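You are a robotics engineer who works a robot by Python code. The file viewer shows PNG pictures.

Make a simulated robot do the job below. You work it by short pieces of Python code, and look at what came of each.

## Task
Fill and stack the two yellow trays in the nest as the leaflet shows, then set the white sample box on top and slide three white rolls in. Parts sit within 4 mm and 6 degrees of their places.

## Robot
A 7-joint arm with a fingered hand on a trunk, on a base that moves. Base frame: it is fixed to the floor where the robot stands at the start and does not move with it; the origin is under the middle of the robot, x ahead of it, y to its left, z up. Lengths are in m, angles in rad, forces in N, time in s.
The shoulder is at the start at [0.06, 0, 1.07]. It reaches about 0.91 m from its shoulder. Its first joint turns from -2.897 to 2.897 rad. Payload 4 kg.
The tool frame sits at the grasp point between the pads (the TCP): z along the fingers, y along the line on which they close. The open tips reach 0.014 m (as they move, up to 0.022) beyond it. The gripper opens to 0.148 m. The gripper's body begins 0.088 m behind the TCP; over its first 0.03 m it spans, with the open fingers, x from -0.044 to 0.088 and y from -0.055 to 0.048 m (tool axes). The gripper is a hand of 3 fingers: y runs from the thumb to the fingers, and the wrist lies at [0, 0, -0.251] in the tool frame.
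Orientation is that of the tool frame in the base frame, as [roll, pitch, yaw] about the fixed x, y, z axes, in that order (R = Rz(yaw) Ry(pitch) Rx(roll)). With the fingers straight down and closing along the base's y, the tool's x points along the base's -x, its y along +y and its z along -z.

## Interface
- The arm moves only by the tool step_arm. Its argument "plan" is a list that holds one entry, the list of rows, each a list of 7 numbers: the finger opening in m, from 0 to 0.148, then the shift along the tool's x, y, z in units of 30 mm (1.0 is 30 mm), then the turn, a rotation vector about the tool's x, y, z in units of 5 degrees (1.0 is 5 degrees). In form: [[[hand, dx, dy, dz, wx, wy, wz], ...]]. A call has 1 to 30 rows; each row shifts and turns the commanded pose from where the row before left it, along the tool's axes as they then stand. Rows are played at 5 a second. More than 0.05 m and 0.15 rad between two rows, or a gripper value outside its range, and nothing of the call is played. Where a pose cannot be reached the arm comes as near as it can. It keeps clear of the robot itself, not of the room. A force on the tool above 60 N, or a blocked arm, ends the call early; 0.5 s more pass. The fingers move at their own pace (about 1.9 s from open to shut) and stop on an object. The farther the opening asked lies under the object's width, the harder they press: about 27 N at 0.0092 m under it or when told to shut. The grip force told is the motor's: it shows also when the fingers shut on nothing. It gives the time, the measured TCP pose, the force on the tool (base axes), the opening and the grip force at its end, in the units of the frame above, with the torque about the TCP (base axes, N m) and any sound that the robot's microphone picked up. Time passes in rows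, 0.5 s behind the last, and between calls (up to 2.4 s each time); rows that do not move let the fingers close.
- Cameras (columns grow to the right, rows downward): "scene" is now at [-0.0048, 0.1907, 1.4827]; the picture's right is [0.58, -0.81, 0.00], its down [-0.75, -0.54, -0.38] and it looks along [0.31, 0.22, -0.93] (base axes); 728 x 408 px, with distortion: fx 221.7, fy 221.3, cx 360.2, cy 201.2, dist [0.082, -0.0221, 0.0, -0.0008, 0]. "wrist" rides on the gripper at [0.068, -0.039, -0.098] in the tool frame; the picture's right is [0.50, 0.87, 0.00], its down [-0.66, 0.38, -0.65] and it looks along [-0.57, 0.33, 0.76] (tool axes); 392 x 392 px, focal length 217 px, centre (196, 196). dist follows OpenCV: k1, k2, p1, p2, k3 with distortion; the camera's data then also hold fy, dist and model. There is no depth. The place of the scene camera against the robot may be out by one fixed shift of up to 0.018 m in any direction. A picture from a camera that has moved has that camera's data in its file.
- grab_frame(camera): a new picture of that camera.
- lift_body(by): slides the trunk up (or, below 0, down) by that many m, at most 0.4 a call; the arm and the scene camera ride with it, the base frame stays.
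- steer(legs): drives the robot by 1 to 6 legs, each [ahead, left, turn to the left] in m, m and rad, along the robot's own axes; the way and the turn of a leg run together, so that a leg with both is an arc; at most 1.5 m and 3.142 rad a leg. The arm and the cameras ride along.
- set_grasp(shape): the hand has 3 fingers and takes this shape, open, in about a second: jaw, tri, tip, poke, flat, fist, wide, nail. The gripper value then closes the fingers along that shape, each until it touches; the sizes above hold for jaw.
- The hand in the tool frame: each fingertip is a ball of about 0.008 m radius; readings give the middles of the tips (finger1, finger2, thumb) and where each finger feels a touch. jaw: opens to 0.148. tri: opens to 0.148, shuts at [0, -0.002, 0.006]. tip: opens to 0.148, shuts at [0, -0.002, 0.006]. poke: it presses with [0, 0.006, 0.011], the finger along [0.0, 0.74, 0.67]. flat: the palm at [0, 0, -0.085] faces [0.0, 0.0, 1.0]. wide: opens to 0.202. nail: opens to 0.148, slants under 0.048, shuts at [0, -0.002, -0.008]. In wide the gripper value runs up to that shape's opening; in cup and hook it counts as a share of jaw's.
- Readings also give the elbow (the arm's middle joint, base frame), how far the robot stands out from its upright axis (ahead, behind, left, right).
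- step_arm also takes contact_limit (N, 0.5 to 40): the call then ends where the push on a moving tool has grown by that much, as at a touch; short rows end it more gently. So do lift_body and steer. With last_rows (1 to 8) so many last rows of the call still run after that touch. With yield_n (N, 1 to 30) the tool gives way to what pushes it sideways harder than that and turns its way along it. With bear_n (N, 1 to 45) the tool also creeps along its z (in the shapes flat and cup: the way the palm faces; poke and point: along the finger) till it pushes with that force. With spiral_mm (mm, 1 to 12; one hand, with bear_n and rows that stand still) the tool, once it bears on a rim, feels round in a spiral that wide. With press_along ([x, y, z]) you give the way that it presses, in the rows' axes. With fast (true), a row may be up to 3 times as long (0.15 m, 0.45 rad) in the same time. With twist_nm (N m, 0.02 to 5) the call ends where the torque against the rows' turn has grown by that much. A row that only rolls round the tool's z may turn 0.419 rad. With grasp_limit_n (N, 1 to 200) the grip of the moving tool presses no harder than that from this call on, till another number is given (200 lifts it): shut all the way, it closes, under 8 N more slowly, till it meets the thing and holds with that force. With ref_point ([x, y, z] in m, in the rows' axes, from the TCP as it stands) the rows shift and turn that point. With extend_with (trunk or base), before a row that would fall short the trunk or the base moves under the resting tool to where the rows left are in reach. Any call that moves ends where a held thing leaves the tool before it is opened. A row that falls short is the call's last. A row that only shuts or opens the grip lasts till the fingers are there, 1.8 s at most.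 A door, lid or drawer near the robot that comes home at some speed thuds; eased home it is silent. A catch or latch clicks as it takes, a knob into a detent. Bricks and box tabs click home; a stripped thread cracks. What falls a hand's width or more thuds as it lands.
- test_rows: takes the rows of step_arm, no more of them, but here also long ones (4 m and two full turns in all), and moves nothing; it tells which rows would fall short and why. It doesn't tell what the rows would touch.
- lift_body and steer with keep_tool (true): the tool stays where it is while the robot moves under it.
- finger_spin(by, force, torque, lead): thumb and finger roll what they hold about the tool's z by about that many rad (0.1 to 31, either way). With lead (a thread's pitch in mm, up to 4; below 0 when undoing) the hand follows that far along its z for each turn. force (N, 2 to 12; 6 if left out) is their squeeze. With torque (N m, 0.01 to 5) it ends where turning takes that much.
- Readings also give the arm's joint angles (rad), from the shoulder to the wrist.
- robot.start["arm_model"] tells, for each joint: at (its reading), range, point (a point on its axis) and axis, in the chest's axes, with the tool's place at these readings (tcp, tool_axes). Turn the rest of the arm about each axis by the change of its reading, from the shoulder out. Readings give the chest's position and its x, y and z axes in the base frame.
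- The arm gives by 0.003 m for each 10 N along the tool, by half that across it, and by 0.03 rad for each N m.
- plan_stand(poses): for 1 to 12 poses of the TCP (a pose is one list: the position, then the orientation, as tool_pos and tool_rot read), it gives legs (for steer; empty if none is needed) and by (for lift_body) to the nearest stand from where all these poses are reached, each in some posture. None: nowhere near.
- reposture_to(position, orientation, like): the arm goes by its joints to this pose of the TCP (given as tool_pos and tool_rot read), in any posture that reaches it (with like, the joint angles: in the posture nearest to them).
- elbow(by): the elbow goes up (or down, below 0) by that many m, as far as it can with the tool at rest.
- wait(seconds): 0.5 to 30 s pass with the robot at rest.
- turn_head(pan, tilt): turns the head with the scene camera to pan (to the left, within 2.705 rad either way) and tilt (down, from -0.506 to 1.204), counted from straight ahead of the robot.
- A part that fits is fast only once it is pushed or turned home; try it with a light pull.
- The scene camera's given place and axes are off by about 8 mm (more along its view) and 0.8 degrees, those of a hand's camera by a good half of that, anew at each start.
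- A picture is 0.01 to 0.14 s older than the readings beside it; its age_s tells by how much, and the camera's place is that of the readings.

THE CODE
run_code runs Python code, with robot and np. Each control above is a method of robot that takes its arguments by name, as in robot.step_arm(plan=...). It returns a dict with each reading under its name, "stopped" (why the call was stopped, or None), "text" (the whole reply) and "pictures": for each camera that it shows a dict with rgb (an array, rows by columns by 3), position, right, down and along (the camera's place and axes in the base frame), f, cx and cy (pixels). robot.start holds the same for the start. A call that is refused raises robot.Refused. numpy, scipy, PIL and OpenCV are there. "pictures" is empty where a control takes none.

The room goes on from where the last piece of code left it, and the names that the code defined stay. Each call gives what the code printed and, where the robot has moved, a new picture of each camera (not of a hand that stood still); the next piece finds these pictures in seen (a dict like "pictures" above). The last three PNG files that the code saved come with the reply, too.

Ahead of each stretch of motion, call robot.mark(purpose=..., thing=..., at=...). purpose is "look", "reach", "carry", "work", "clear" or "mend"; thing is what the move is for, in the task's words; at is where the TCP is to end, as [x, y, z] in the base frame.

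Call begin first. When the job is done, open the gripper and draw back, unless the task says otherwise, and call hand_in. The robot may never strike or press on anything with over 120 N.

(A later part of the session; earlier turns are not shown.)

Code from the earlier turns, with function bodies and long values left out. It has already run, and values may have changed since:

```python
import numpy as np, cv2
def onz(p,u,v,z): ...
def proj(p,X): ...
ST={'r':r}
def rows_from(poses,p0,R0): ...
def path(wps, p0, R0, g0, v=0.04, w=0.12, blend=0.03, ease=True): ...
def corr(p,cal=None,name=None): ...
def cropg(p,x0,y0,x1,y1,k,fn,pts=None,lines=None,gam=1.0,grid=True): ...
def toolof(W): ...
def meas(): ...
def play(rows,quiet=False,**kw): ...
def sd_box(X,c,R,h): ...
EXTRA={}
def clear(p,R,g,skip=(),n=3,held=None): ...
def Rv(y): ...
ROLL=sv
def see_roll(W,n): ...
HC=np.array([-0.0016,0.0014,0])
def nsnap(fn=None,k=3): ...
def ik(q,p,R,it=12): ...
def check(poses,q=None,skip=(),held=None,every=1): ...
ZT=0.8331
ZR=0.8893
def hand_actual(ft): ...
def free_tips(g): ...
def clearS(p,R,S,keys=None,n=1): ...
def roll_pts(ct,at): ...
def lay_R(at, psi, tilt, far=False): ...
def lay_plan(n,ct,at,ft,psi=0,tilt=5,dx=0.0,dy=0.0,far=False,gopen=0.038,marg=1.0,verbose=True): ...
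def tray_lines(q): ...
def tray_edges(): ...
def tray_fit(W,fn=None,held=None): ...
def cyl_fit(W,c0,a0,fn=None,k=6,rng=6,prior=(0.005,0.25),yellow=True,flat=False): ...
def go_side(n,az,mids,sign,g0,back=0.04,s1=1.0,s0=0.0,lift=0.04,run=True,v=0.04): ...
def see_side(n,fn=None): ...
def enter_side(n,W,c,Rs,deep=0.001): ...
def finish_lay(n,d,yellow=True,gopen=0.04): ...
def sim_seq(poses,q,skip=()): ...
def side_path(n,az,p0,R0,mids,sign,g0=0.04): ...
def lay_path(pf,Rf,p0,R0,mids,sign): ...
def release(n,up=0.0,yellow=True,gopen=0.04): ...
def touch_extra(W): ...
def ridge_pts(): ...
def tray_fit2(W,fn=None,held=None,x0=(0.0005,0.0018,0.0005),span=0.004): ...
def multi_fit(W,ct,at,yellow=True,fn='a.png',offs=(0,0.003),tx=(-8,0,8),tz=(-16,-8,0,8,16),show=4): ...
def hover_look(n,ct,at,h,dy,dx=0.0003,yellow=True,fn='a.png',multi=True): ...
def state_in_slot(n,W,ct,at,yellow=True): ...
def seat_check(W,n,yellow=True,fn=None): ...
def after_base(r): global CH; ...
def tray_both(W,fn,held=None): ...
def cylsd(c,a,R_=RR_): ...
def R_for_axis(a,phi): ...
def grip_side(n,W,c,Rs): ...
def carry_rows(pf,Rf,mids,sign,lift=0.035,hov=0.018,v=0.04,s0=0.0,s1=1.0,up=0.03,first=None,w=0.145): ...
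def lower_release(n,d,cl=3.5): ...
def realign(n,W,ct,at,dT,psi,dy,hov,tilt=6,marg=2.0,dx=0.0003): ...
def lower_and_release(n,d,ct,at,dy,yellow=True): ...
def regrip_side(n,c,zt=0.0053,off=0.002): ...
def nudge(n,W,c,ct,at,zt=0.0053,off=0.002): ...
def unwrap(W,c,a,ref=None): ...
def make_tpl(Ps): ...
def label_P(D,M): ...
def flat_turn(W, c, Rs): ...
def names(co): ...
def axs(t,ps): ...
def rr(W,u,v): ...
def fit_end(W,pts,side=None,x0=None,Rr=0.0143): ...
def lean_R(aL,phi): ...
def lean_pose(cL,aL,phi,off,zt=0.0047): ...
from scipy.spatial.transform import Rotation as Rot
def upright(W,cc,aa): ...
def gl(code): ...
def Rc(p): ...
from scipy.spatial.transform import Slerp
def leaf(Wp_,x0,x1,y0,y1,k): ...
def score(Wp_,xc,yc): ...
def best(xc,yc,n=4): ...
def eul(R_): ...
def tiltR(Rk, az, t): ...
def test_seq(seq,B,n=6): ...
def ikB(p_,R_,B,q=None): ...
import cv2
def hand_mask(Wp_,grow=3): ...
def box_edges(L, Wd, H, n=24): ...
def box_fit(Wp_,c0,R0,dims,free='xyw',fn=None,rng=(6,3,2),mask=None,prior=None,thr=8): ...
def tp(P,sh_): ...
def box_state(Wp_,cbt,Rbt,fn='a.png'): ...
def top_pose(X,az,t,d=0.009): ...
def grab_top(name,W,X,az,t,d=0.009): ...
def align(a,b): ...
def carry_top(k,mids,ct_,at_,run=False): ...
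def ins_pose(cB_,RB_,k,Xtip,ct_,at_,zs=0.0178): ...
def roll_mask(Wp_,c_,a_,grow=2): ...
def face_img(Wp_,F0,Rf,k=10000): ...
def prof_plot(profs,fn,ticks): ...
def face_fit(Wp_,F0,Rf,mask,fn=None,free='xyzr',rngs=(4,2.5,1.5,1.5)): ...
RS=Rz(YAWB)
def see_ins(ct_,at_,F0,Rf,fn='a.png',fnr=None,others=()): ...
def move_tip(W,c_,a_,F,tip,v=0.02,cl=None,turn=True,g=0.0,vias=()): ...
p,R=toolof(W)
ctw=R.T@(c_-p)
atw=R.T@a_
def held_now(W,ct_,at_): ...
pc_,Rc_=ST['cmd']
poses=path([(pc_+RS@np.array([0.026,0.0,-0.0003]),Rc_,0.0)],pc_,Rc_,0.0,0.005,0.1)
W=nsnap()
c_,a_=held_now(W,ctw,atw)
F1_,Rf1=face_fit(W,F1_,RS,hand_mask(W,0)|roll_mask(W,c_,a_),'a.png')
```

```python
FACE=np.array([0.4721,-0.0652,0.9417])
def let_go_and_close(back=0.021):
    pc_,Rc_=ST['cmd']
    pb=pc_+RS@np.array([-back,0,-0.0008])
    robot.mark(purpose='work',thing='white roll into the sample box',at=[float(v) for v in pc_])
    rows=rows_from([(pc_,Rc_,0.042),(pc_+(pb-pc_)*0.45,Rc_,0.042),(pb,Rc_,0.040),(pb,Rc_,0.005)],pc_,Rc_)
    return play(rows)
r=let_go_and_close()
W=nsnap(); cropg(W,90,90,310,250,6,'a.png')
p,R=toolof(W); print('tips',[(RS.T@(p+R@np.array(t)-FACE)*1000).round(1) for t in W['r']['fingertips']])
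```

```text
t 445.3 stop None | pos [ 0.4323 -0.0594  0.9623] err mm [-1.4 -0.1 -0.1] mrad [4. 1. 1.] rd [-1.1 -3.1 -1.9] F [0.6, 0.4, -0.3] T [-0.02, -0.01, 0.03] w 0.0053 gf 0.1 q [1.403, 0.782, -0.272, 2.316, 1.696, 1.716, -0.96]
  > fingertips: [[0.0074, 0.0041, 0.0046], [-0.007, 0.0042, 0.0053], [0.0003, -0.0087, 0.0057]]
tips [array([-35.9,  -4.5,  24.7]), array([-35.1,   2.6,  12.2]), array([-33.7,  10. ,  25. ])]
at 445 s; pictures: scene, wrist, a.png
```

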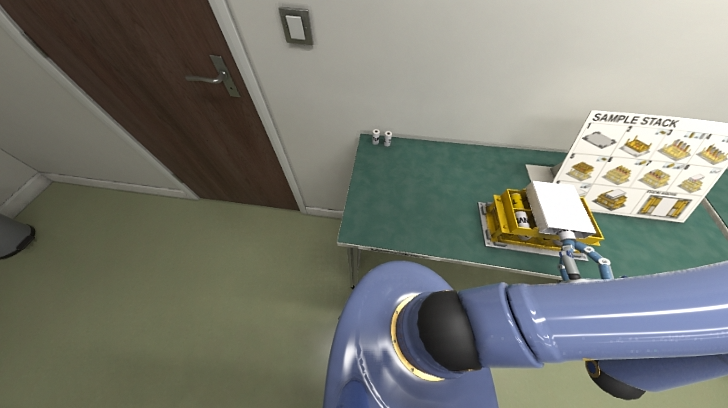

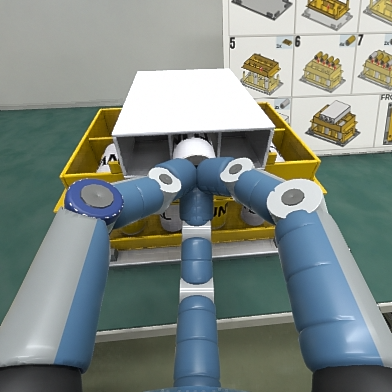

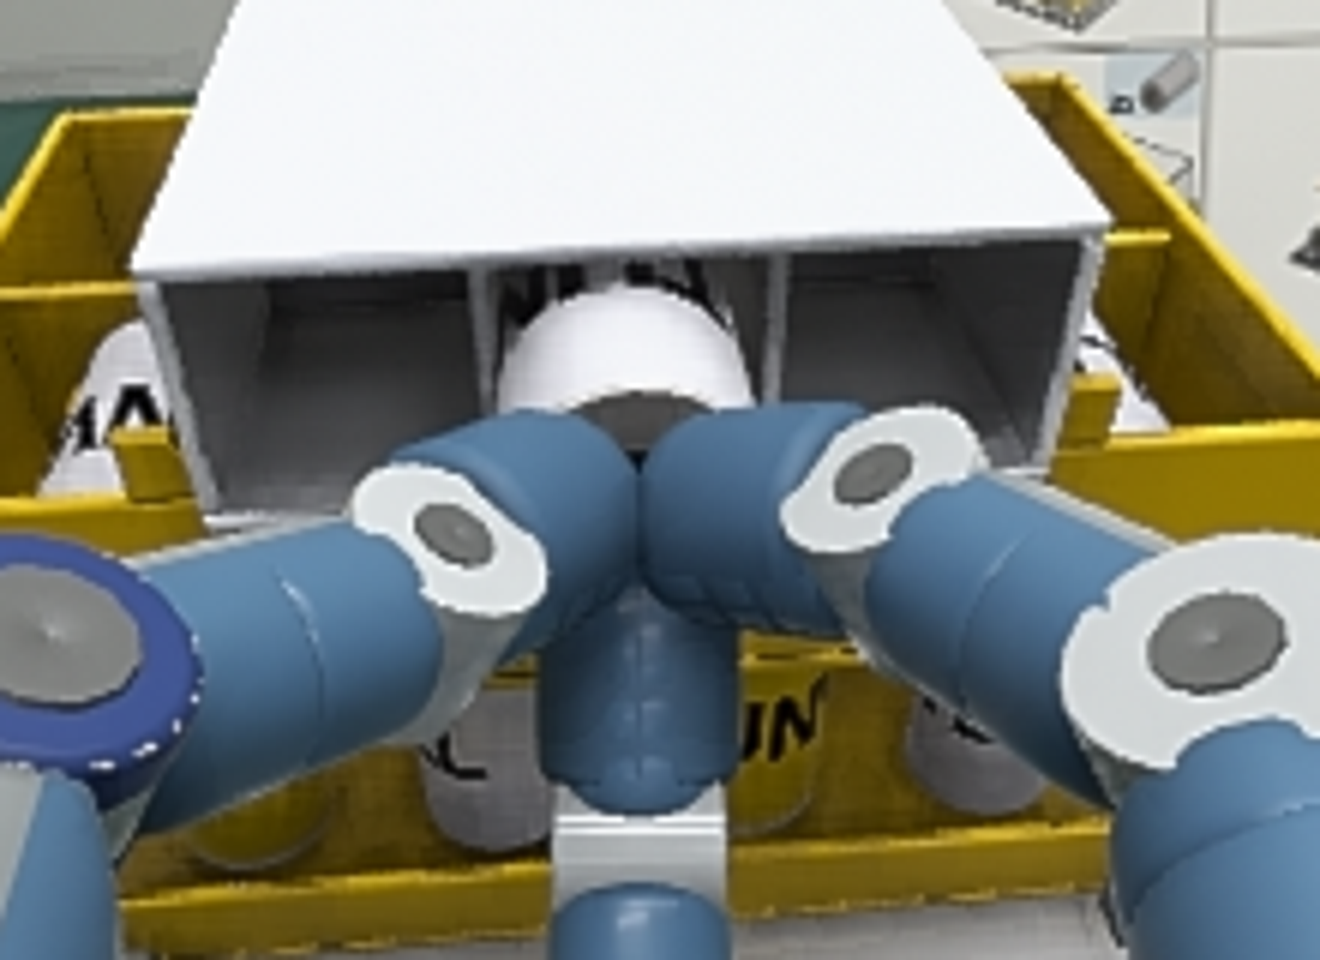

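```python
def push_home(W,k,extra=0.001):
    p,R=toolof(W); T=np.array([RS.T@(p+R@np.array(t)-FACE) for t in W['r']['fingertips']])
    dx=-0.0126+extra-T[:,0].max(); dy=k*0.0338+0.0005-T[:,1].mean(); dz=0.017-T[:,2].mean()
    pc_,Rc_=ST['cmd']; xs=[0.004]
    while xs[-1]<dx-1e-6: xs.append(min(dx,xs[-1]+(0.004 if xs[-1]<dx-0.0075 else 0.0015)))
    poses=[(pc_+RS@np.array([x_,dy,dz]),Rc_,0.005) for x_ in xs]
    r=play(rows_from(poses,pc_,Rc_),False,contact_limit=2.0)
    W=nsnap(); cropg(W,90,90,310,250,6,'a.png'); p,R=toolof(W)
    print('tips',[(RS.T@(p+R@np.array(t)-FACE)*1000).round(1) for t in W['r']['fingertips']])
    return W
W=push_home(W,0)
```

```text
t 447.2 stop stopped in row 7: the force on the tool changed by as much as was asked; the commanded pose now lies on the row's line, as far along as the tool got | pos [ 0.4499 -0.0631  0.9593] err mm [-5.7 -0.2  0.6] mrad [ 6. -0.  0.] rd [-1.1 -1.7 -2.9] F [-1.2, -1.2, -0.7] T [0.01, 0.0, 0.03] w 0.0051 gf 0.1 q [1.377, 0.792, -0.244, 2.304, 1.745, 1.695, -0.955]
  > fingertips: [[0.009, 0.0045, 0.0061], [-0.0087, 0.0049, 0.0062], [-0.0001, -0.0104, 0.0056]]
  > touch: [-, -, [0.0015, -0.0102, 0.0156]]
  > stopped in row 7: the force on the tool changed by as much as was asked; the commanded pose now lies on the row's line, as far along as the tool got
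tips [array([-16.7,  -8.4,  22.8]), array([-16.5,   0.2,   7.4]), array([-15.8,   9.1,  22.5])]
at 447 s; pictures: scene, wrist, a.png
```

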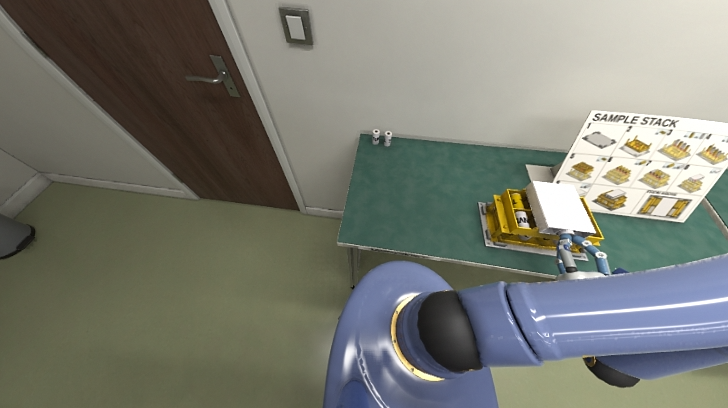

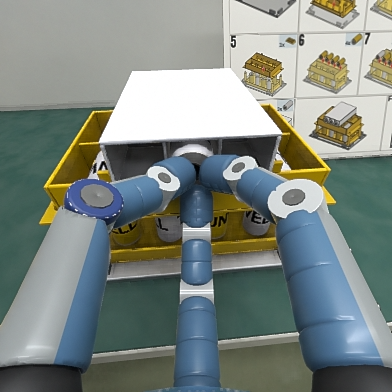

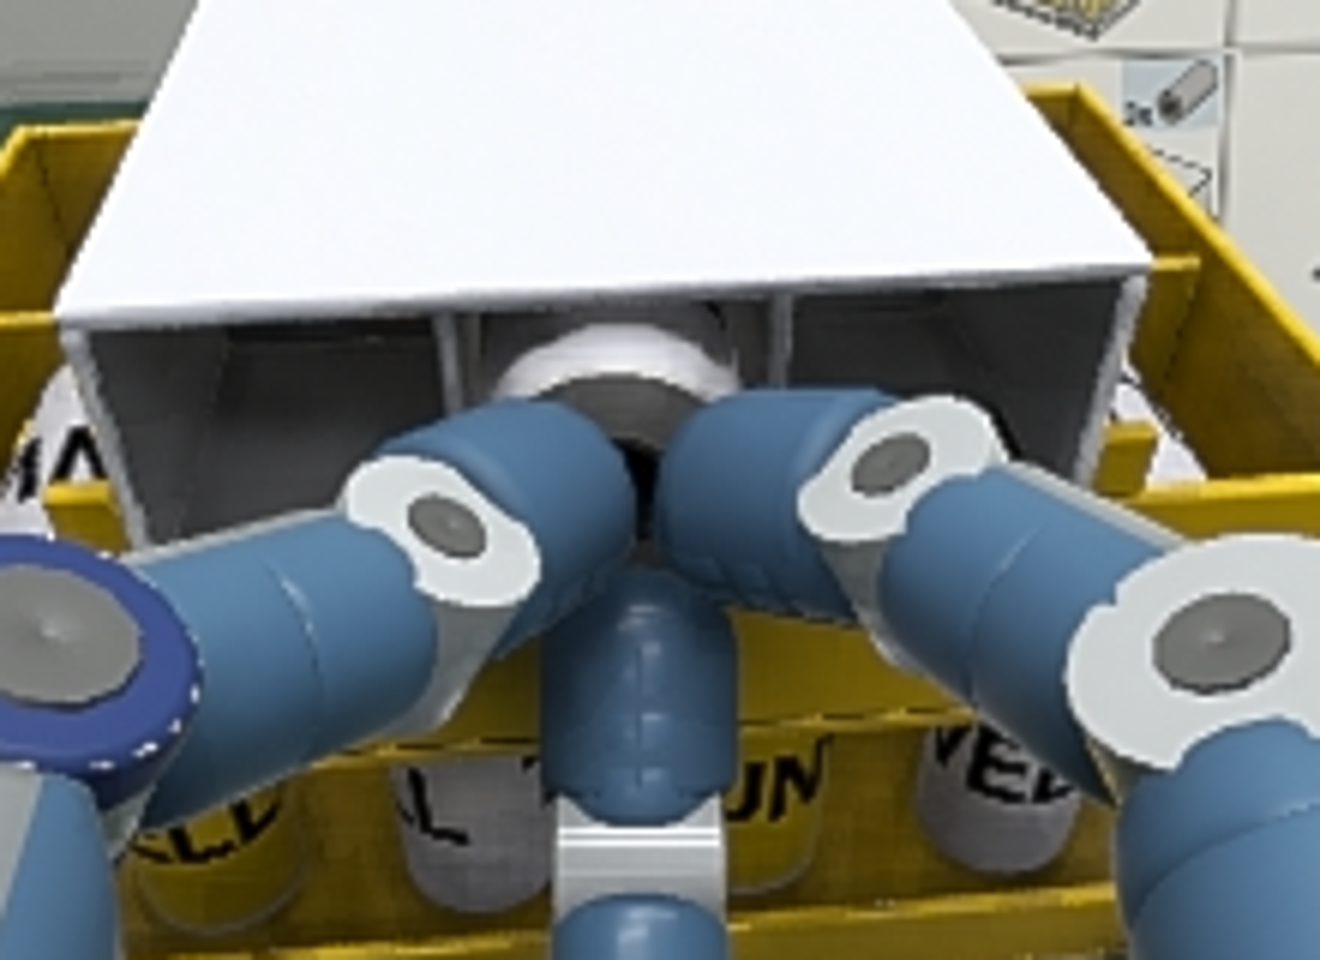

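```python
cBox=FACE+RS@np.array([0.075,0,0]); RBox=RS.copy()
EXTRA['box']=lambda X: sd_box(X,cBox+np.array([0,0,0.0175]),RBox,np.array([0.075,0.053,0.0175]))
def in_box(k): return FACE+RS@np.array([0.0519-0.0285,k*0.0338,0.0163])
EXTRA['S0']=cylsd(in_box(0),RS[:,0])
def top_pose(X,az,t,d=0.009,s=None):
    Rk=tiltR(Rv(-90+(az if s is None else s)),az,t)
    return np.array([X[0],X[1],X[2]-d])-Rk@(np.array([0,0,0.006])+HC),Rk
Xg=np.array([0.9055,0.3865,ZR])
for t in (13,15):
  for s in (-15,-22,-30,-37):
    pk,Rk=top_pose(Xg,8,t,0.009,s)
    print(t,s,clear(pk,Rk,0.046,skip=('w2',),n=3),clear(pk-Rk[:,2]*0.035,Rk,0.054,skip=('w2',),n=2),ik(np.array([0,1.0,0,0.8,0,1.0,0.]),pk,Rk,100)[0].round(2))
```

```text
13 -15 [(6.0, 'w1'), (24.9, 'wall'), (33.1, 'table')] [(25.8, 'w1'), (32.2, 'wall')] [-0.16  1.13 -0.05  0.72  0.05  1.07  0.39]
13 -22 [(10.2, 'w1'), (20.1, 'wall'), (33.6, 'table')] [(27.3, 'wall'), (27.9, 'w1')] [-0.16  1.13 -0.07  0.71  0.07  1.07  0.5 ]
13 -30 [(15.1, 'w1'), (15.4, 'wall'), (34.2, 'table')] [(22.4, 'wall'), (30.7, 'w1')] [-0.17  1.13 -0.09  0.71  0.09  1.07  0.63]
13 -37 [(11.9, 'wall'), (19.1, 'w1'), (34.8, 'table')] [(18.9, 'wall'), (32.3, 'w1')] [-0.18  1.13 -0.11  0.71  0.11  1.08  0.75]
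15 -15 [(6.0, 'w1'), (27.1, 'wall'), (32.1, 'table')] [(26.3, 'w1'), (35.0, 'wall')] [-0.16  1.08 -0.04  0.82  0.05  0.98  0.38]
15 -22 [(10.2, 'w1'), (22.3, 'wall'), (32.6, 'table')] [(28.4, 'w1'), (30.6, 'wall')] [-0.17  1.08 -0.06  0.81  0.07  0.98  0.5 ]
15 -30 [(15.0, 'w1'), (17.6, 'wall'), (33.3, 'table')] [(25.8, 'wall'), (31.2, 'w1')] [-0.17  1.08 -0.09  0.81  0.09  0.99  0.63]
15 -37 [(14.1, 'wall'), (19.1, 'w1'), (34.0, 'table')] [(22.3, 'wall'), (32.5, 'w1')] [-0.18  1.09 -0.11  0.81  0.11  0.99  0.74]
at 447 s; pictures: none, as the robot has not moved
```

```python
def to_roll(Xg,az,t,s,mids,run=False):
    pk,Rk=top_pose(Xg,az,t,0.009,s)
    phv=pk-Rk[:,2]*0.036
    pc_,Rc_=ST['cmd']; sl=Slerp([0,1],Rot.from_matrix([Rc_,Rk]))
    wps=[(pc_+RS@np.array([-0.022,0,0.003]),Rc_,0.006)]+[(np.array(m_[:3]),sl(m_[3]).as_matrix(),m_[4]) for m_ in mids]+[(phv,Rk,0.054)]
    poses=path(wps,pc_,Rc_,ST['g'],0.042,0.13,0.02)
    rows=rows_from(poses,pc_,Rc_)
    t_=robot.test_rows(plan=[rows+rows_from([(pk,Rk,0.046)],phv,Rk)])['text']; print(len(rows),t_.split('fingertips')[0][:300]); check(poses)
    return rows,pk,t_
mids2=[(0.43,-0.04,1.015,0.12,0.015),(0.54,0.06,1.035,0.45,0.035),(0.76,0.28,0.985,0.9,0.054)]
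rows,pk,t_=to_roll(Xg,8,14,-28,mids2)
```

```text
21 every row is in reach

hand mm [(20.1, 'S0'), (27.0, 'S0'), (34.7, 'box'), (24.3, 'box'), (17.8, 'box'), (18.5, 'box'), (27.5, 'box'), (40.4, 'box'), (58.1, 'box'), (72.7, 'uends'), (88.1, 'uends'), (107.8, 'uends'), (132.6, 'uends'), (140.9, 'table'), (135.9, 'table'), (126.2, 'table'), (105.4, 'w2'), (68.8, 'w2'), (42.7, 'w2'), (30.9, 'w2'), (24.4, 'w2')] min (17.8, 'box', 4) | arm (0.068, 'wall') ik 0.0 q [-0.16  1.03 -0.05  0.81  0.05  1.06  0.61] margin 0.19
at 447 s; pictures: scene, wrist
```

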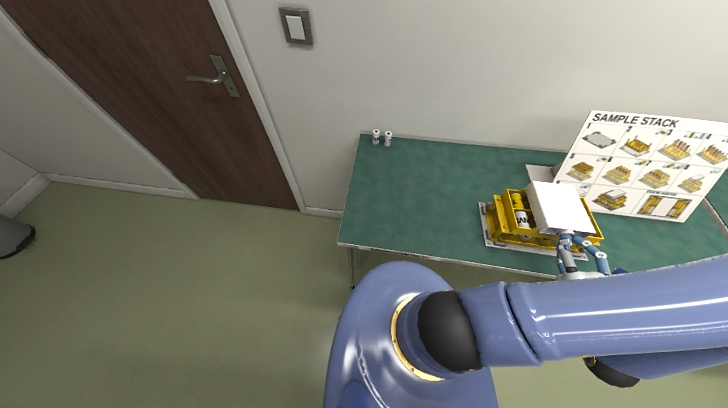

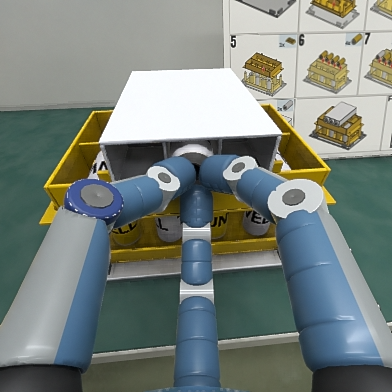

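```python
robot.mark(purpose='reach',thing='white roll for the sample box',at=[float(v) for v in pk])
r=play(rows)
W=nsnap()
print(see_roll(W,'w2'))
o_=cyl_fit(W,np.array([Xg[0],Xg[1],ZT+0.0285]),np.array([0,0,1.0]),'a.png',yellow=False); print(o_)
```

```text
t 451.9 stop None | pos [0.8939 0.3882 0.918 ] err mm [-1.1  1.  -3. ] mrad [-10.   4.  -3.] rd [-1.4 -2.1 -2.5] F [0.5, 0.7, 0.5] T [0.03, 0.0, -0.01] w 0.0544 gf 0.1 q [-0.202, 1.023, -0.133, 0.836, 0.12, 1.047, 0.583]
  > fingertips: [[0.0303, 0.0164, 0.0068], [-0.0301, 0.017, 0.0056], [-0.0002, -0.0354, 0.006]]
(array([0.9039, 0.3851, 0.8893]), array([-1.0271,  2.1588]))
(array([0.9034, 0.386 , 0.8626]), array([0.0002, 0.0025, 1.    ]), (156, 0.25))
at 452 s; pictures: scene, wrist, a.png
```

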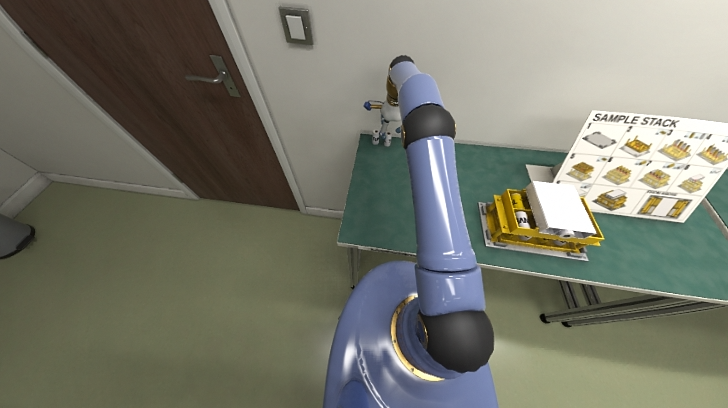

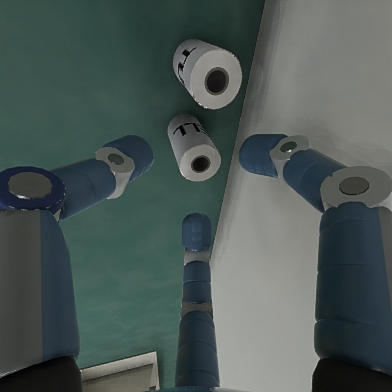

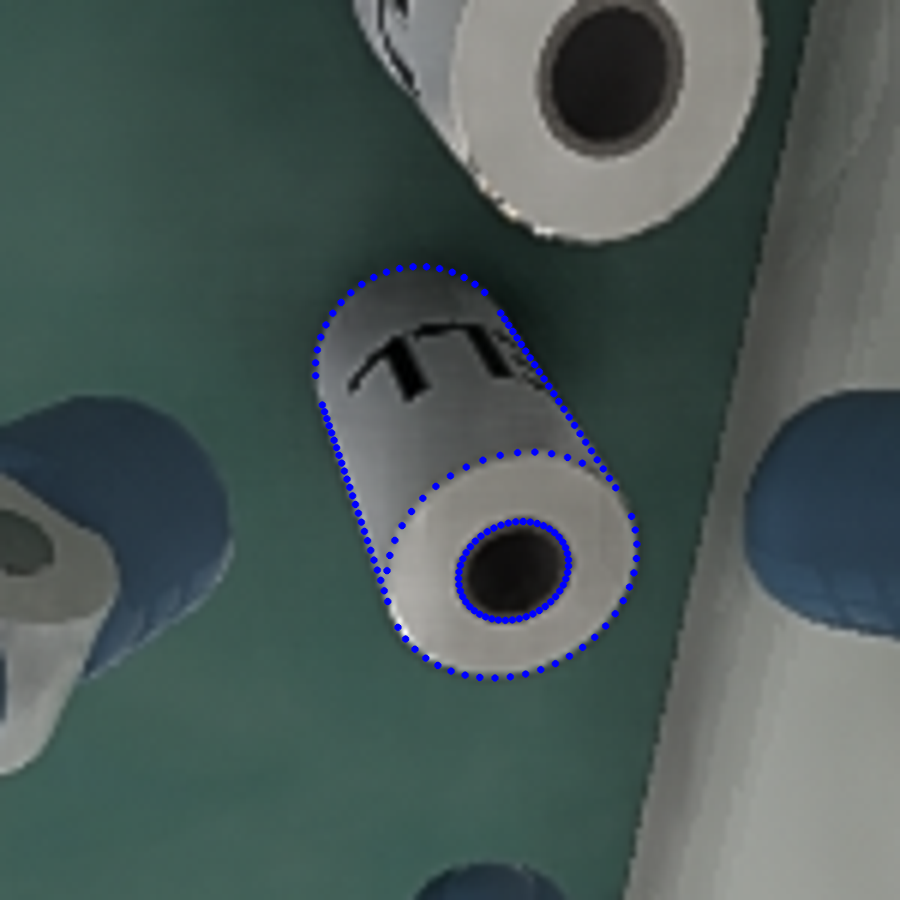

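```python
print(see_roll(W,'w1'))
def down_top(W,X,az,t,s,d=0.0095):
    pk,Rk=top_pose(X,az,t,d,s)
    p,R=toolof(W); pc_,Rc_=ST['cmd']
    poses=path([(pc_+(pk-p),Rc_,0.046)],pc_,Rc_,ST['g'],0.018,0.12)
    rows=rows_from(poses,pc_,Rc_)
    t_=robot.test_rows(plan=[rows])['text']; assert 'every row' in t_, t_
    r=play(rows)
    W=nsnap(); p,R=toolof(W)
    c_,a_,o_=cyl_fit(W,np.array([X[0],X[1],X[2]-0.0285]),np.array([0,0,1.0]),'a.png',yellow=False)
    top=c_+a_*0.0285
    print(c_,a_,o_,'tips rel top',[((p+R@np.array(t_)-top)*1000).round(1) for t_ in W['r']['fingertips']])
    return W,c_
W,c_=down_top(W,np.array([0.9036,0.3857,0.890]),8,14,-28)
```

```text
(array([0.9107, 0.4354, 0.8893]), array([-1.3195,  3.1079]))
t 453.2 stop None | pos [0.9021 0.3869 0.8853] err mm [-0.6  0.3 -3.9] mrad [-7.  2. -2.] rd [-1.8 -2.3 -2. ] F [0.9, 0.2, 0.1] T [0.02, 0.0, 0.02] w 0.0456 gf 0.1 q [-0.194, 1.089, -0.127, 0.805, 0.126, 1.009, 0.578]
  > fingertips: [[0.0265, 0.015, 0.0043], [-0.0259, 0.015, 0.0044], [-0.0002, -0.0299, 0.0061]]
[0.9042 0.3866 0.8608] [-0.0015 -0.0045  1.    ] (150, 0.31) tips rel top [array([24. , 16.8, -1.6]), array([  0.2, -29.4,  -8.8]), array([-26.3,  14.6, -15.8])]
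at 453 s; pictures: scene, wrist, a.png
```

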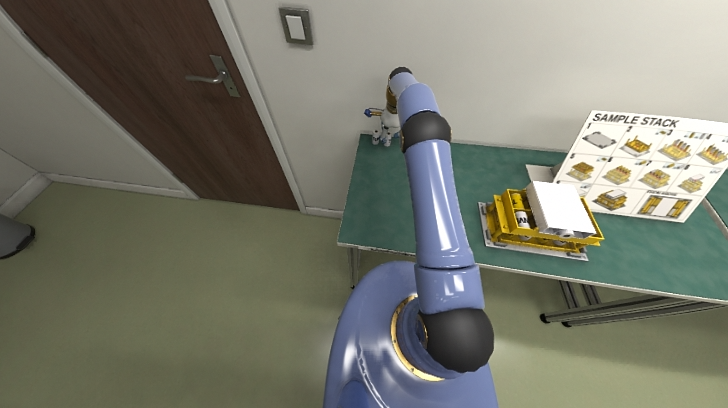

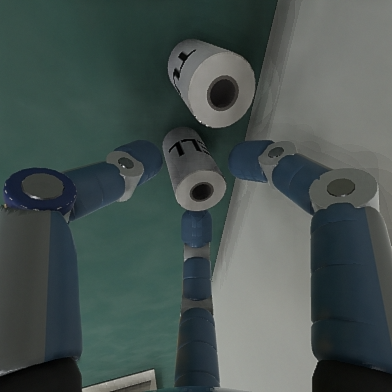

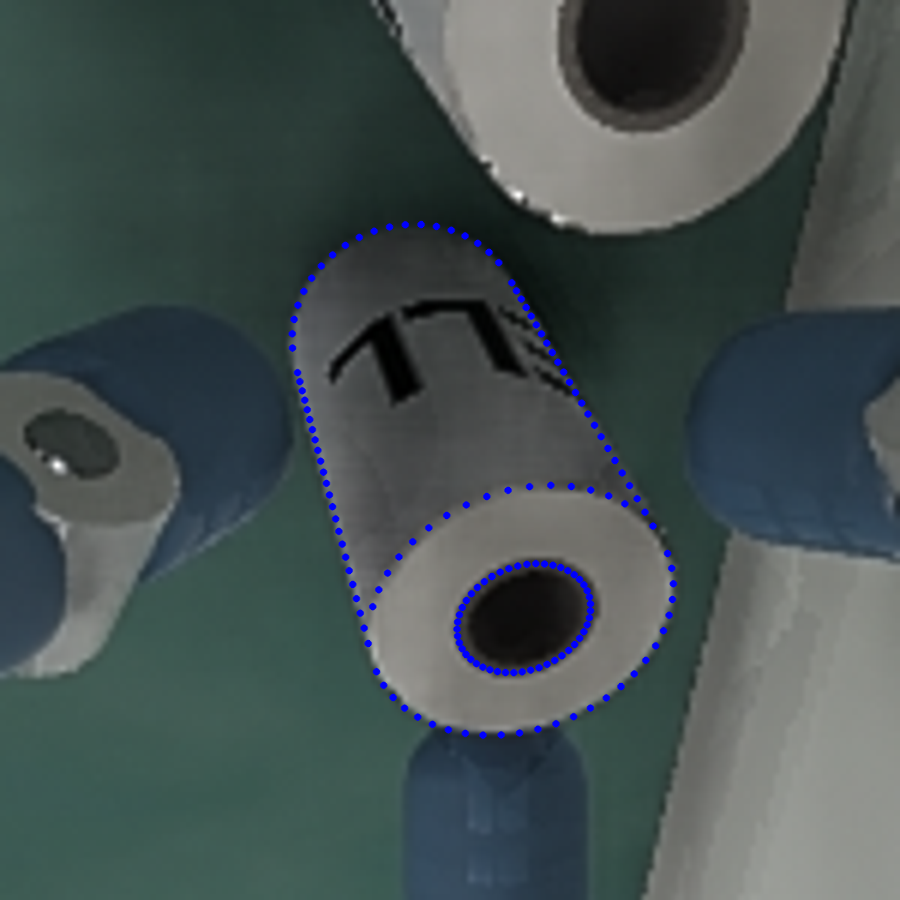

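```python
def close_top(c_,dz=0.0,dxy=(0,0)):
    pc_,Rc_=ST['cmd']; pn=pc_+np.array([dxy[0],dxy[1],dz])
    r=play(rows_from([(pn,Rc_,0.046),(pn,Rc_,0.0),(pn,Rc_,0.0)],pc_,Rc_),False,grasp_limit_n=12)
    W=nsnap(); p,R=toolof(W)
    c_,a_,o_=cyl_fit(W,c_,np.array([0,0,1.0]),'a.png',yellow=False)
    print(c_,a_,o_,'in tool',R.T@(c_-p)*1000,R.T@a_)
    return W,R.T@(c_-p),R.T@a_
W,ctw,atw=close_top(c_,-0.0015)
```

```text
t 455.1 stop None | pos [0.9032 0.3861 0.8838] err mm [ 0.4 -0.5 -3.9] mrad [-6. -1. -2.] rd [-1.2 -1.9 -1.2] F [0.3, -0.4, 0.0] T [0.0, 0.02, -0.02] w 0.0258 gf 11.9 q [-0.194, 1.093, -0.127, 0.805, 0.126, 1.005, 0.578]
  > mean force: [0.08, -0.31, -0.07]
  > fingertips: [[0.0195, 0.01, 0.0047], [-0.0181, 0.0105, 0.0054], [0.0004, -0.017, 0.0051]]
  > touch: [[0.0136, 0.008, 0.0037], [-0.013, 0.0089, 0.0064], [-0.0019, -0.0118, 0.006]]
[0.9082 0.3851 0.8617] [-0.0847 -0.0247  0.9961] (117, 0.26) in tool [-1.6542  0.3797 22.6574] [ 0.0766  0.1378 -0.9875]
at 455 s; pictures: scene, wrist, a.png
```

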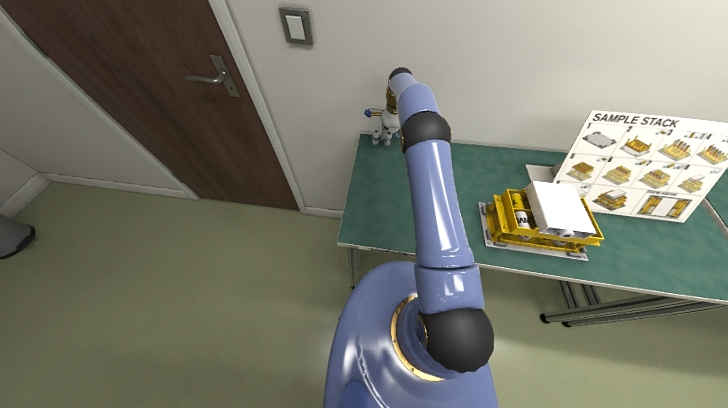

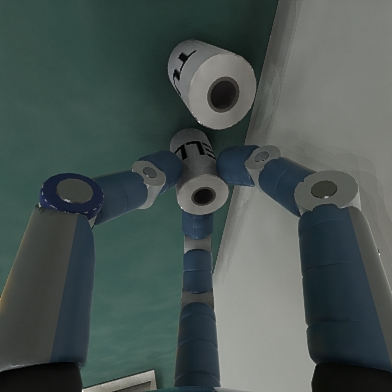

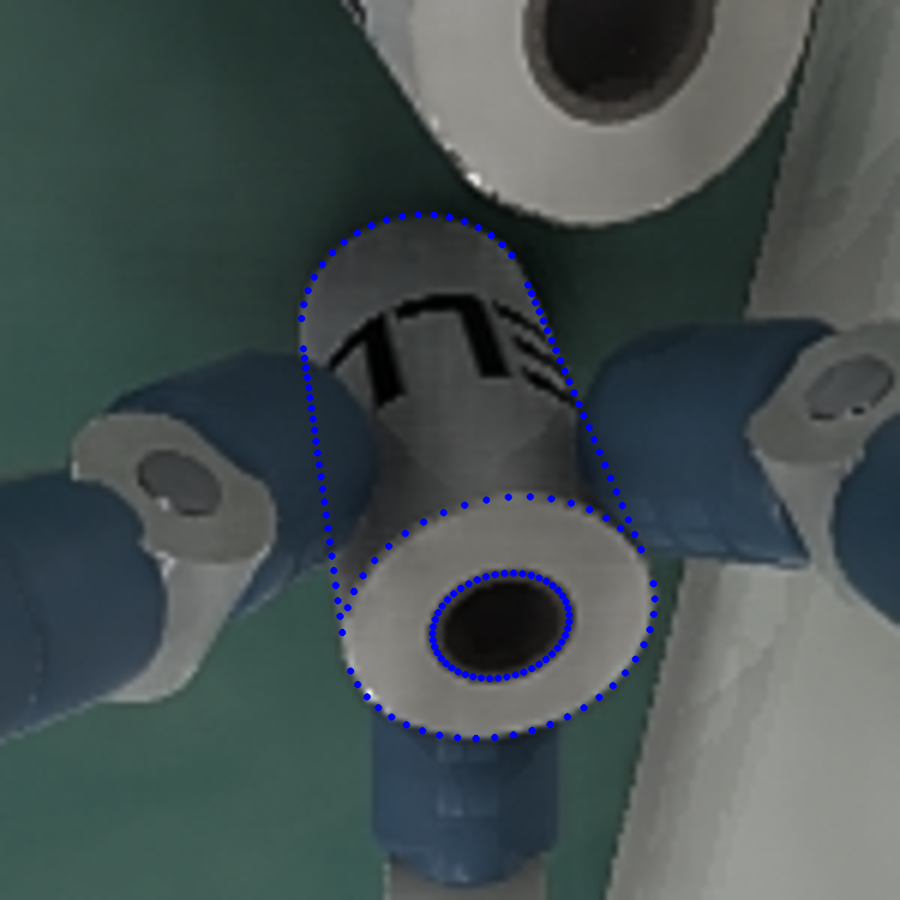

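```python
ROLL.pop('w2',None)
def carry_top(k,mids,ct_,at_,gap=0.012):
    ph_,Rh_=ins_pose(cBox,RBox,k,-0.075-gap,ct_,at_,0.0177)
    pc_,Rc_=ST['cmd']; sl=Slerp([0,1],Rot.from_matrix([Rc_,Rh_]))
    wps=[(np.array(m_[:3]),sl(m_[3]).as_matrix(),0.0) for m_ in mids]+[(ph_+RS@np.array([-0.016,0,0.006]),Rh_,0.0),(ph_,Rh_,0.0)]
    poses=path(wps,pc_,Rc_,0.0,0.042,0.13,0.03)
    rows=rows_from(poses,pc_,Rc_)
    t_=robot.test_rows(plan=[rows])['text'] if len(rows)<=30 else 'long'; print(len(rows),t_.split('fingertips')[0][:300])
    check([(a_,b_,0.028) for a_,b_,_ in poses],held=roll_pts(ct_,at_))
    return rows,ph_,t_
mids=[(0.888,0.382,0.925,0.0),(0.74,0.26,1.01,0.2),(0.53,0.06,1.058,0.58),(0.395,-0.018,1.015,0.9)]
rows,ph_,t_=carry_top(1,mids,ctw,atw); print(ph_)
```

```text
22 every row is in reach

hand mm [(20.0, 'table'), (42.0, 'w1'), (64.1, 'table'), (80.6, 'table'), (97.4, 'table'), (114.3, 'table'), (127.3, 'table'), (135.4, 'table'), (137.9, 'uends'), (118.3, 'uends'), (102.5, 'uends'), (91.5, 'uends'), (73.1, 'box'), (58.3, 'box'), (47.1, 'box'), (40.2, 'box'), (36.1, 'box'), (24.5, 'box'), (29.5, 'box'), (28.0, 'box'), (19.1, 'S0'), (9.0, 'S0')] min (9.0, 'S0', 21) | arm (0.067, 'wall') ik 0.0 q [ 1.52  0.79 -0.23  2.48  1.67  1.74 -1.14] margin 0.08
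[ 0.4118 -0.0236  0.9611]
at 455 s; pictures: scene, wrist
```

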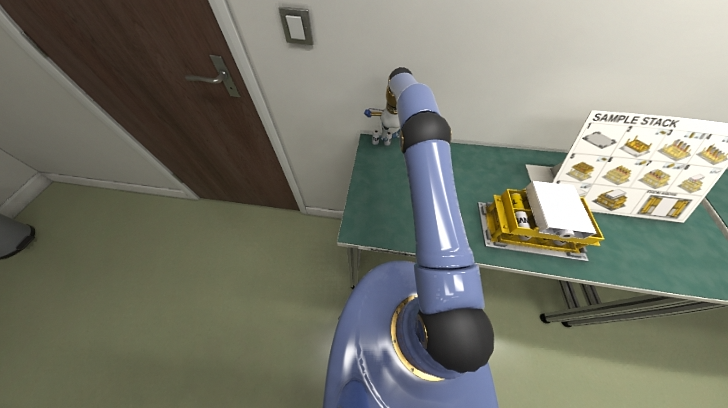

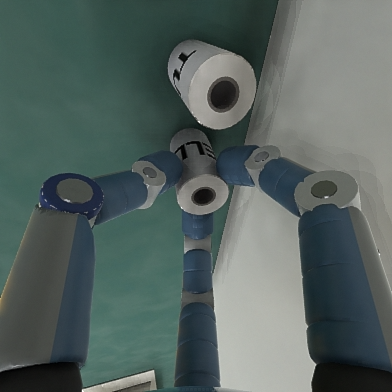

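```python
Rh_=ins_pose(cBox,RBox,1,-0.087,ctw,atw,0.0177)[1]
print(robot.test_rows(plan=[rows+rows_from([(ph_+RS@np.array([x_,0,0]),Rh_,0.0) for x_ in (0.02,0.04,0.05)],ph_,Rh_)])['text'][:100])
robot.mark(purpose='carry',thing='white roll into the sample box',at=[float(v) for v in ph_])
r=play(rows)
W,c_,a_,F1_,Rf1=see_ins(ctw,atw,FACE,RS,'a.png','b.png',others=[in_box(0)])
```

```text
every row is in reach
fingertips at the last pose, as now bent (base frame): [[0.461, -0.048, 0.97],
t 460.0 stop None | pos [ 0.4114 -0.0248  0.9602] err mm [-0.5 -1.2 -0.8] mrad [-8. -5. -3.] rd [-2.1 -1.4 -2.1] F [0.0, -0.2, -0.6] T [-0.01, 0.01, 0.02] w 0.0263 gf 11.4 q [1.569, 0.794, -0.178, 2.47, 1.656, 1.71, -1.157]
  > fingertips: [[0.0178, 0.0117, 0.0047], [-0.0171, 0.0107, 0.0058], [0.0004, -0.017, 0.0051]]
  > touch: [[0.0149, 0.009, 0.0042], [-0.0127, 0.0092, 0.0053], [0.0003, -0.011, 0.0051]]
face [ 0.4737 -0.0659  0.9424] rpy [-0.21 -0.01 -3.9 ] n 54 res 0.09
roll fit (119, 0.3) in tool [-1.3  2.1 23. ] [ 0.043  0.114 -0.993]
tip in level face frame [-14.   30.8  16.4] axis [-0.999  0.04  -0.023]
at 460 s; pictures: scene, wrist, b.png, a.png
```

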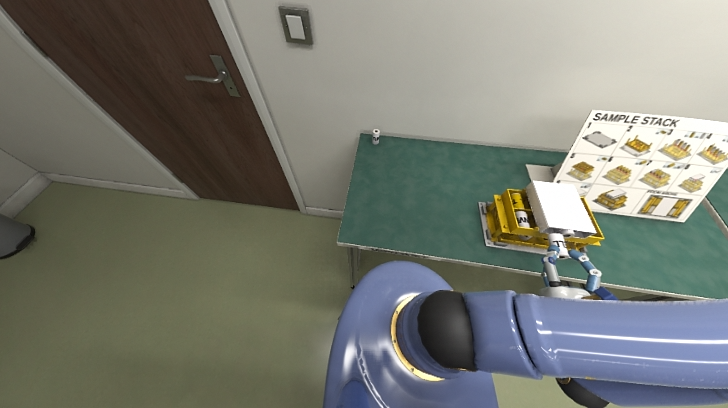

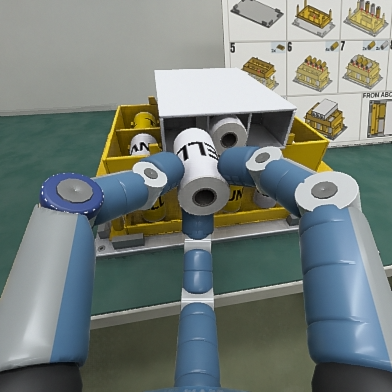

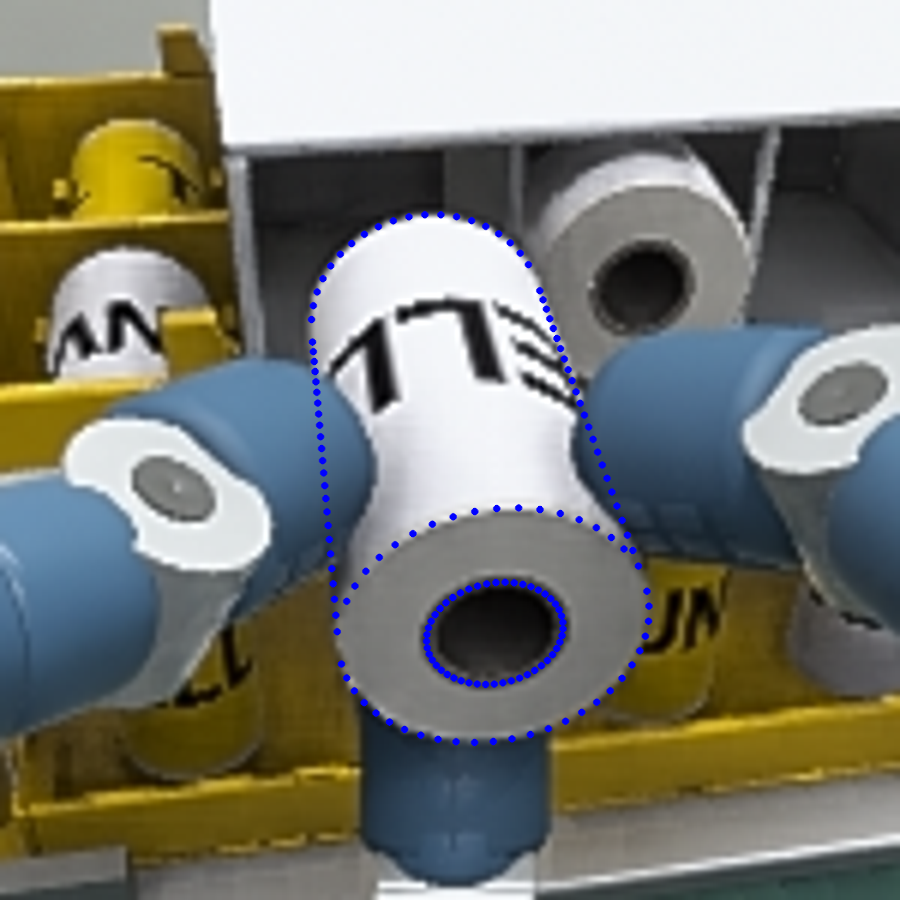

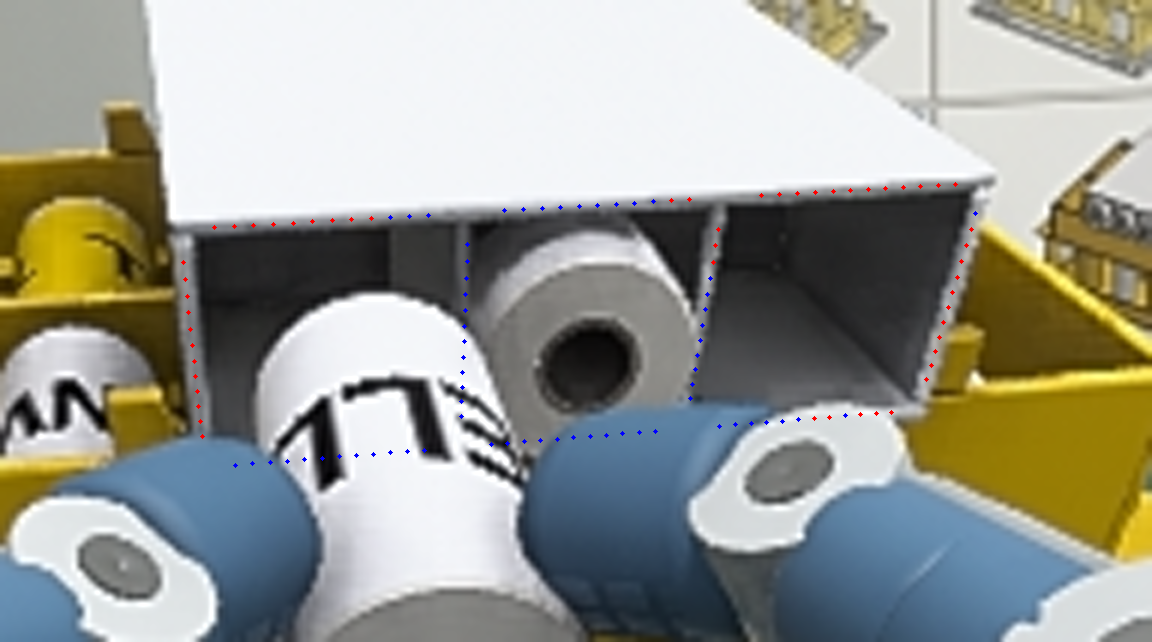

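```python
def end_of(W,F,k,Z=0.0163):
    # protrusion and side offset of a roll in the box, from its dark core
    q_=corr(W); X0=F+RS@np.array([-0.0055,k*0.0338,Z]); uv=np.ravel(proj(q_,X0))
    g=np.asarray(W['rgb'],np.float32).mean(2); u0,v0=int(uv[0])-13,int(uv[1])-13; sub=cv2.resize(g[v0:v0+27,u0:u0+27],None,fx=6,fy=6,interpolation=cv2.INTER_CUBIC)
    cen=sub[70:92,70:92].min(); ring=np.percentile(sub,70)
    n_,lab=cv2.connectedComponents((sub<(cen+ring)/2).astype(np.uint8)); j=np.unravel_index(np.argmin(sub[60:102,60:102]),(42,42)); l_=lab[j[0]+60,j[1]+60]
    vv,uu=np.where(lab==l_); u,v=u0+(uu.mean()+.5)/6-.5,v0+(vv.mean()+.5)/6-.5
    return (RS.T@(onz(q_,u,v,F[2]+Z)-F)*1000).round(1),round(len(uu)/36)
print(end_of(W,F1_,0))
p,R=toolof(W); ctw=R.T@(c_-p); atw=R.T@a_
r=move_tip(W,c_,a_,F1_,(-0.002,0.0338,0.0179),v=0.006,turn=True,vias=[(-0.008,0.0336,0.0179)])
W,c_,a_,F1_,Rf1=see_ins(ctw,atw,F1_,RS,'a.png',None,others=[in_box(0)])
print(end_of(W,F1_,0))
```

```text
(array([-8.1,  1.8, 16.3]), 187)
t 461.1 stop None | pos [ 0.4234 -0.0241  0.9633] err mm [-0.3 -0.7 -0.4] mrad [-8.  1. -0.] rd [-0.6 -1.6 -2.8] F [0.5, 0.4, -0.3] T [0.03, -0.01, 0.0] w 0.0263 gf 12.0 q [1.531, 0.756, -0.173, 2.457, 1.66, 1.67, -1.112]
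  > fingertips: [[0.0196, 0.0111, 0.0047], [-0.0171, 0.0107, 0.0058], [0.0, -0.016, 0.0048]]
  > touch: [[0.0143, 0.0095, 0.0043], [-0.0118, 0.0096, 0.0048], [-0.0006, -0.0115, 0.0046]]
face [ 0.4733 -0.0662  0.9422] rpy [-0.64 -0.04 -3.9 ] n 34 res 0.07
roll fit (113, 0.28) in tool [-1.1  2.3 22.6] [ 0.045  0.113 -0.993]
tip in level face frame [-1.8 34.5 18.2] axis [-1.    -0.003  0.008]
(array([-0. , -0.4, 16.3]), 56)
at 461 s; pictures: scene, wrist, a.png
```

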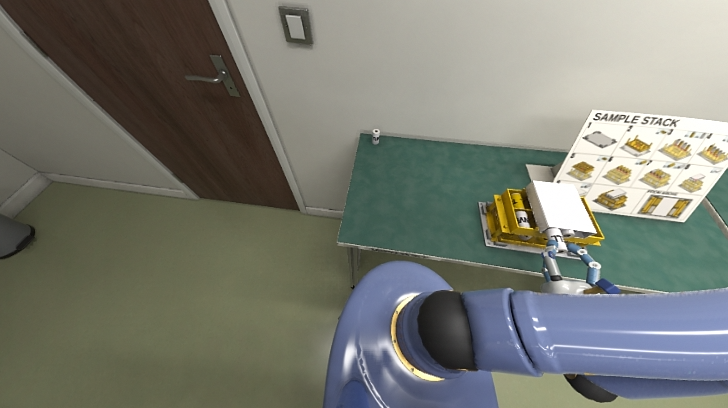

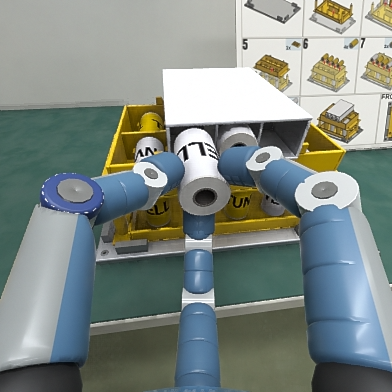

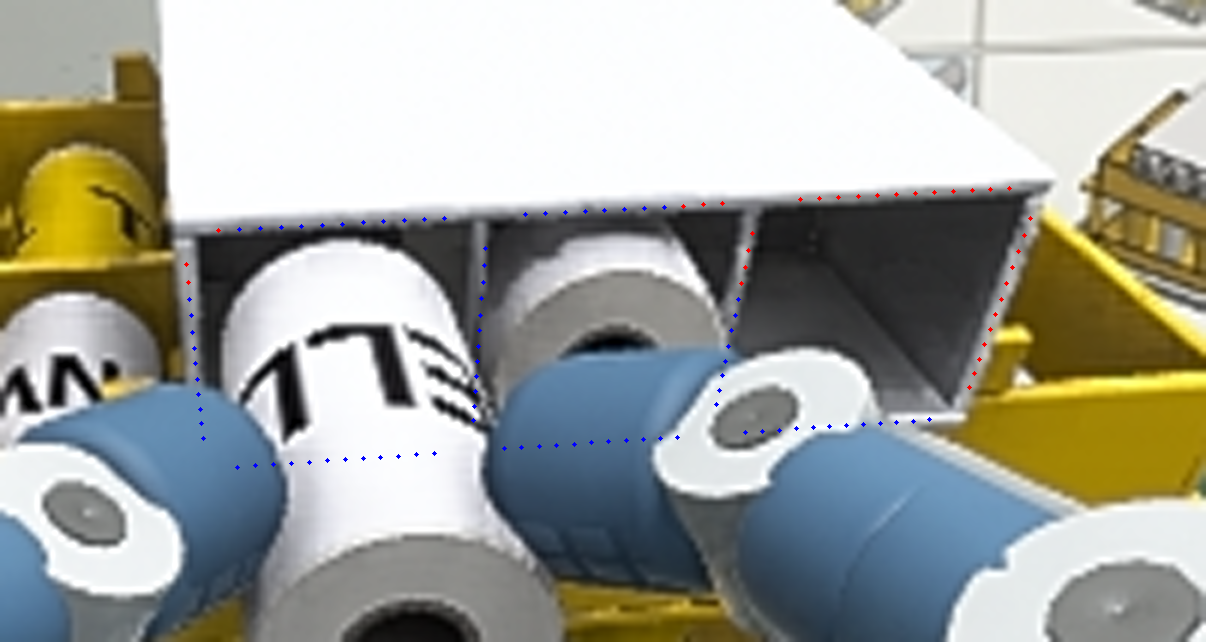

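```python
p,R=toolof(W); ctw=(ctw+R.T@(c_-p))/2; atw=R.T@a_; c_=p+R@ctw
r=move_tip(W,c_,a_,F1_,(0.0305,0.0341,0.0175),v=0.0045,cl=2.5,turn=False,vias=[(0.004,0.0341,0.0179)])
W=nsnap(); c_,a_=held_now(W,ctw,atw); print(RS.T@(c_-a_*0.0285-F1_)*1000)
cropg(W,90,90,330,250,5,'a.png')
```

```text
t 463.3 stop None | pos [ 0.4558 -0.0257  0.9629] err mm [ 0.1  0.5 -0.1] mrad [-8.  1. -2.] rd [-0.6 -2.6 -2.6] F [-0.5, -0.2, -1.1] T [0.0, 0.02, 0.01] w 0.0254 gf 12.4 q [1.47, 0.75, -0.115, 2.456, 1.766, 1.635, -1.103]
  > fingertips: [[0.0181, 0.0109, 0.0047], [-0.0171, 0.0107, 0.0058], [0.0002, -0.0171, 0.0042]]
  > touch: [[0.0135, 0.0089, 0.0044], [-0.0117, 0.0092, 0.0044], [-0.0003, -0.0115, 0.0057]]
[30.7736 35.2701 17.8068]
at 463 s; pictures: scene, wrist, a.png
```

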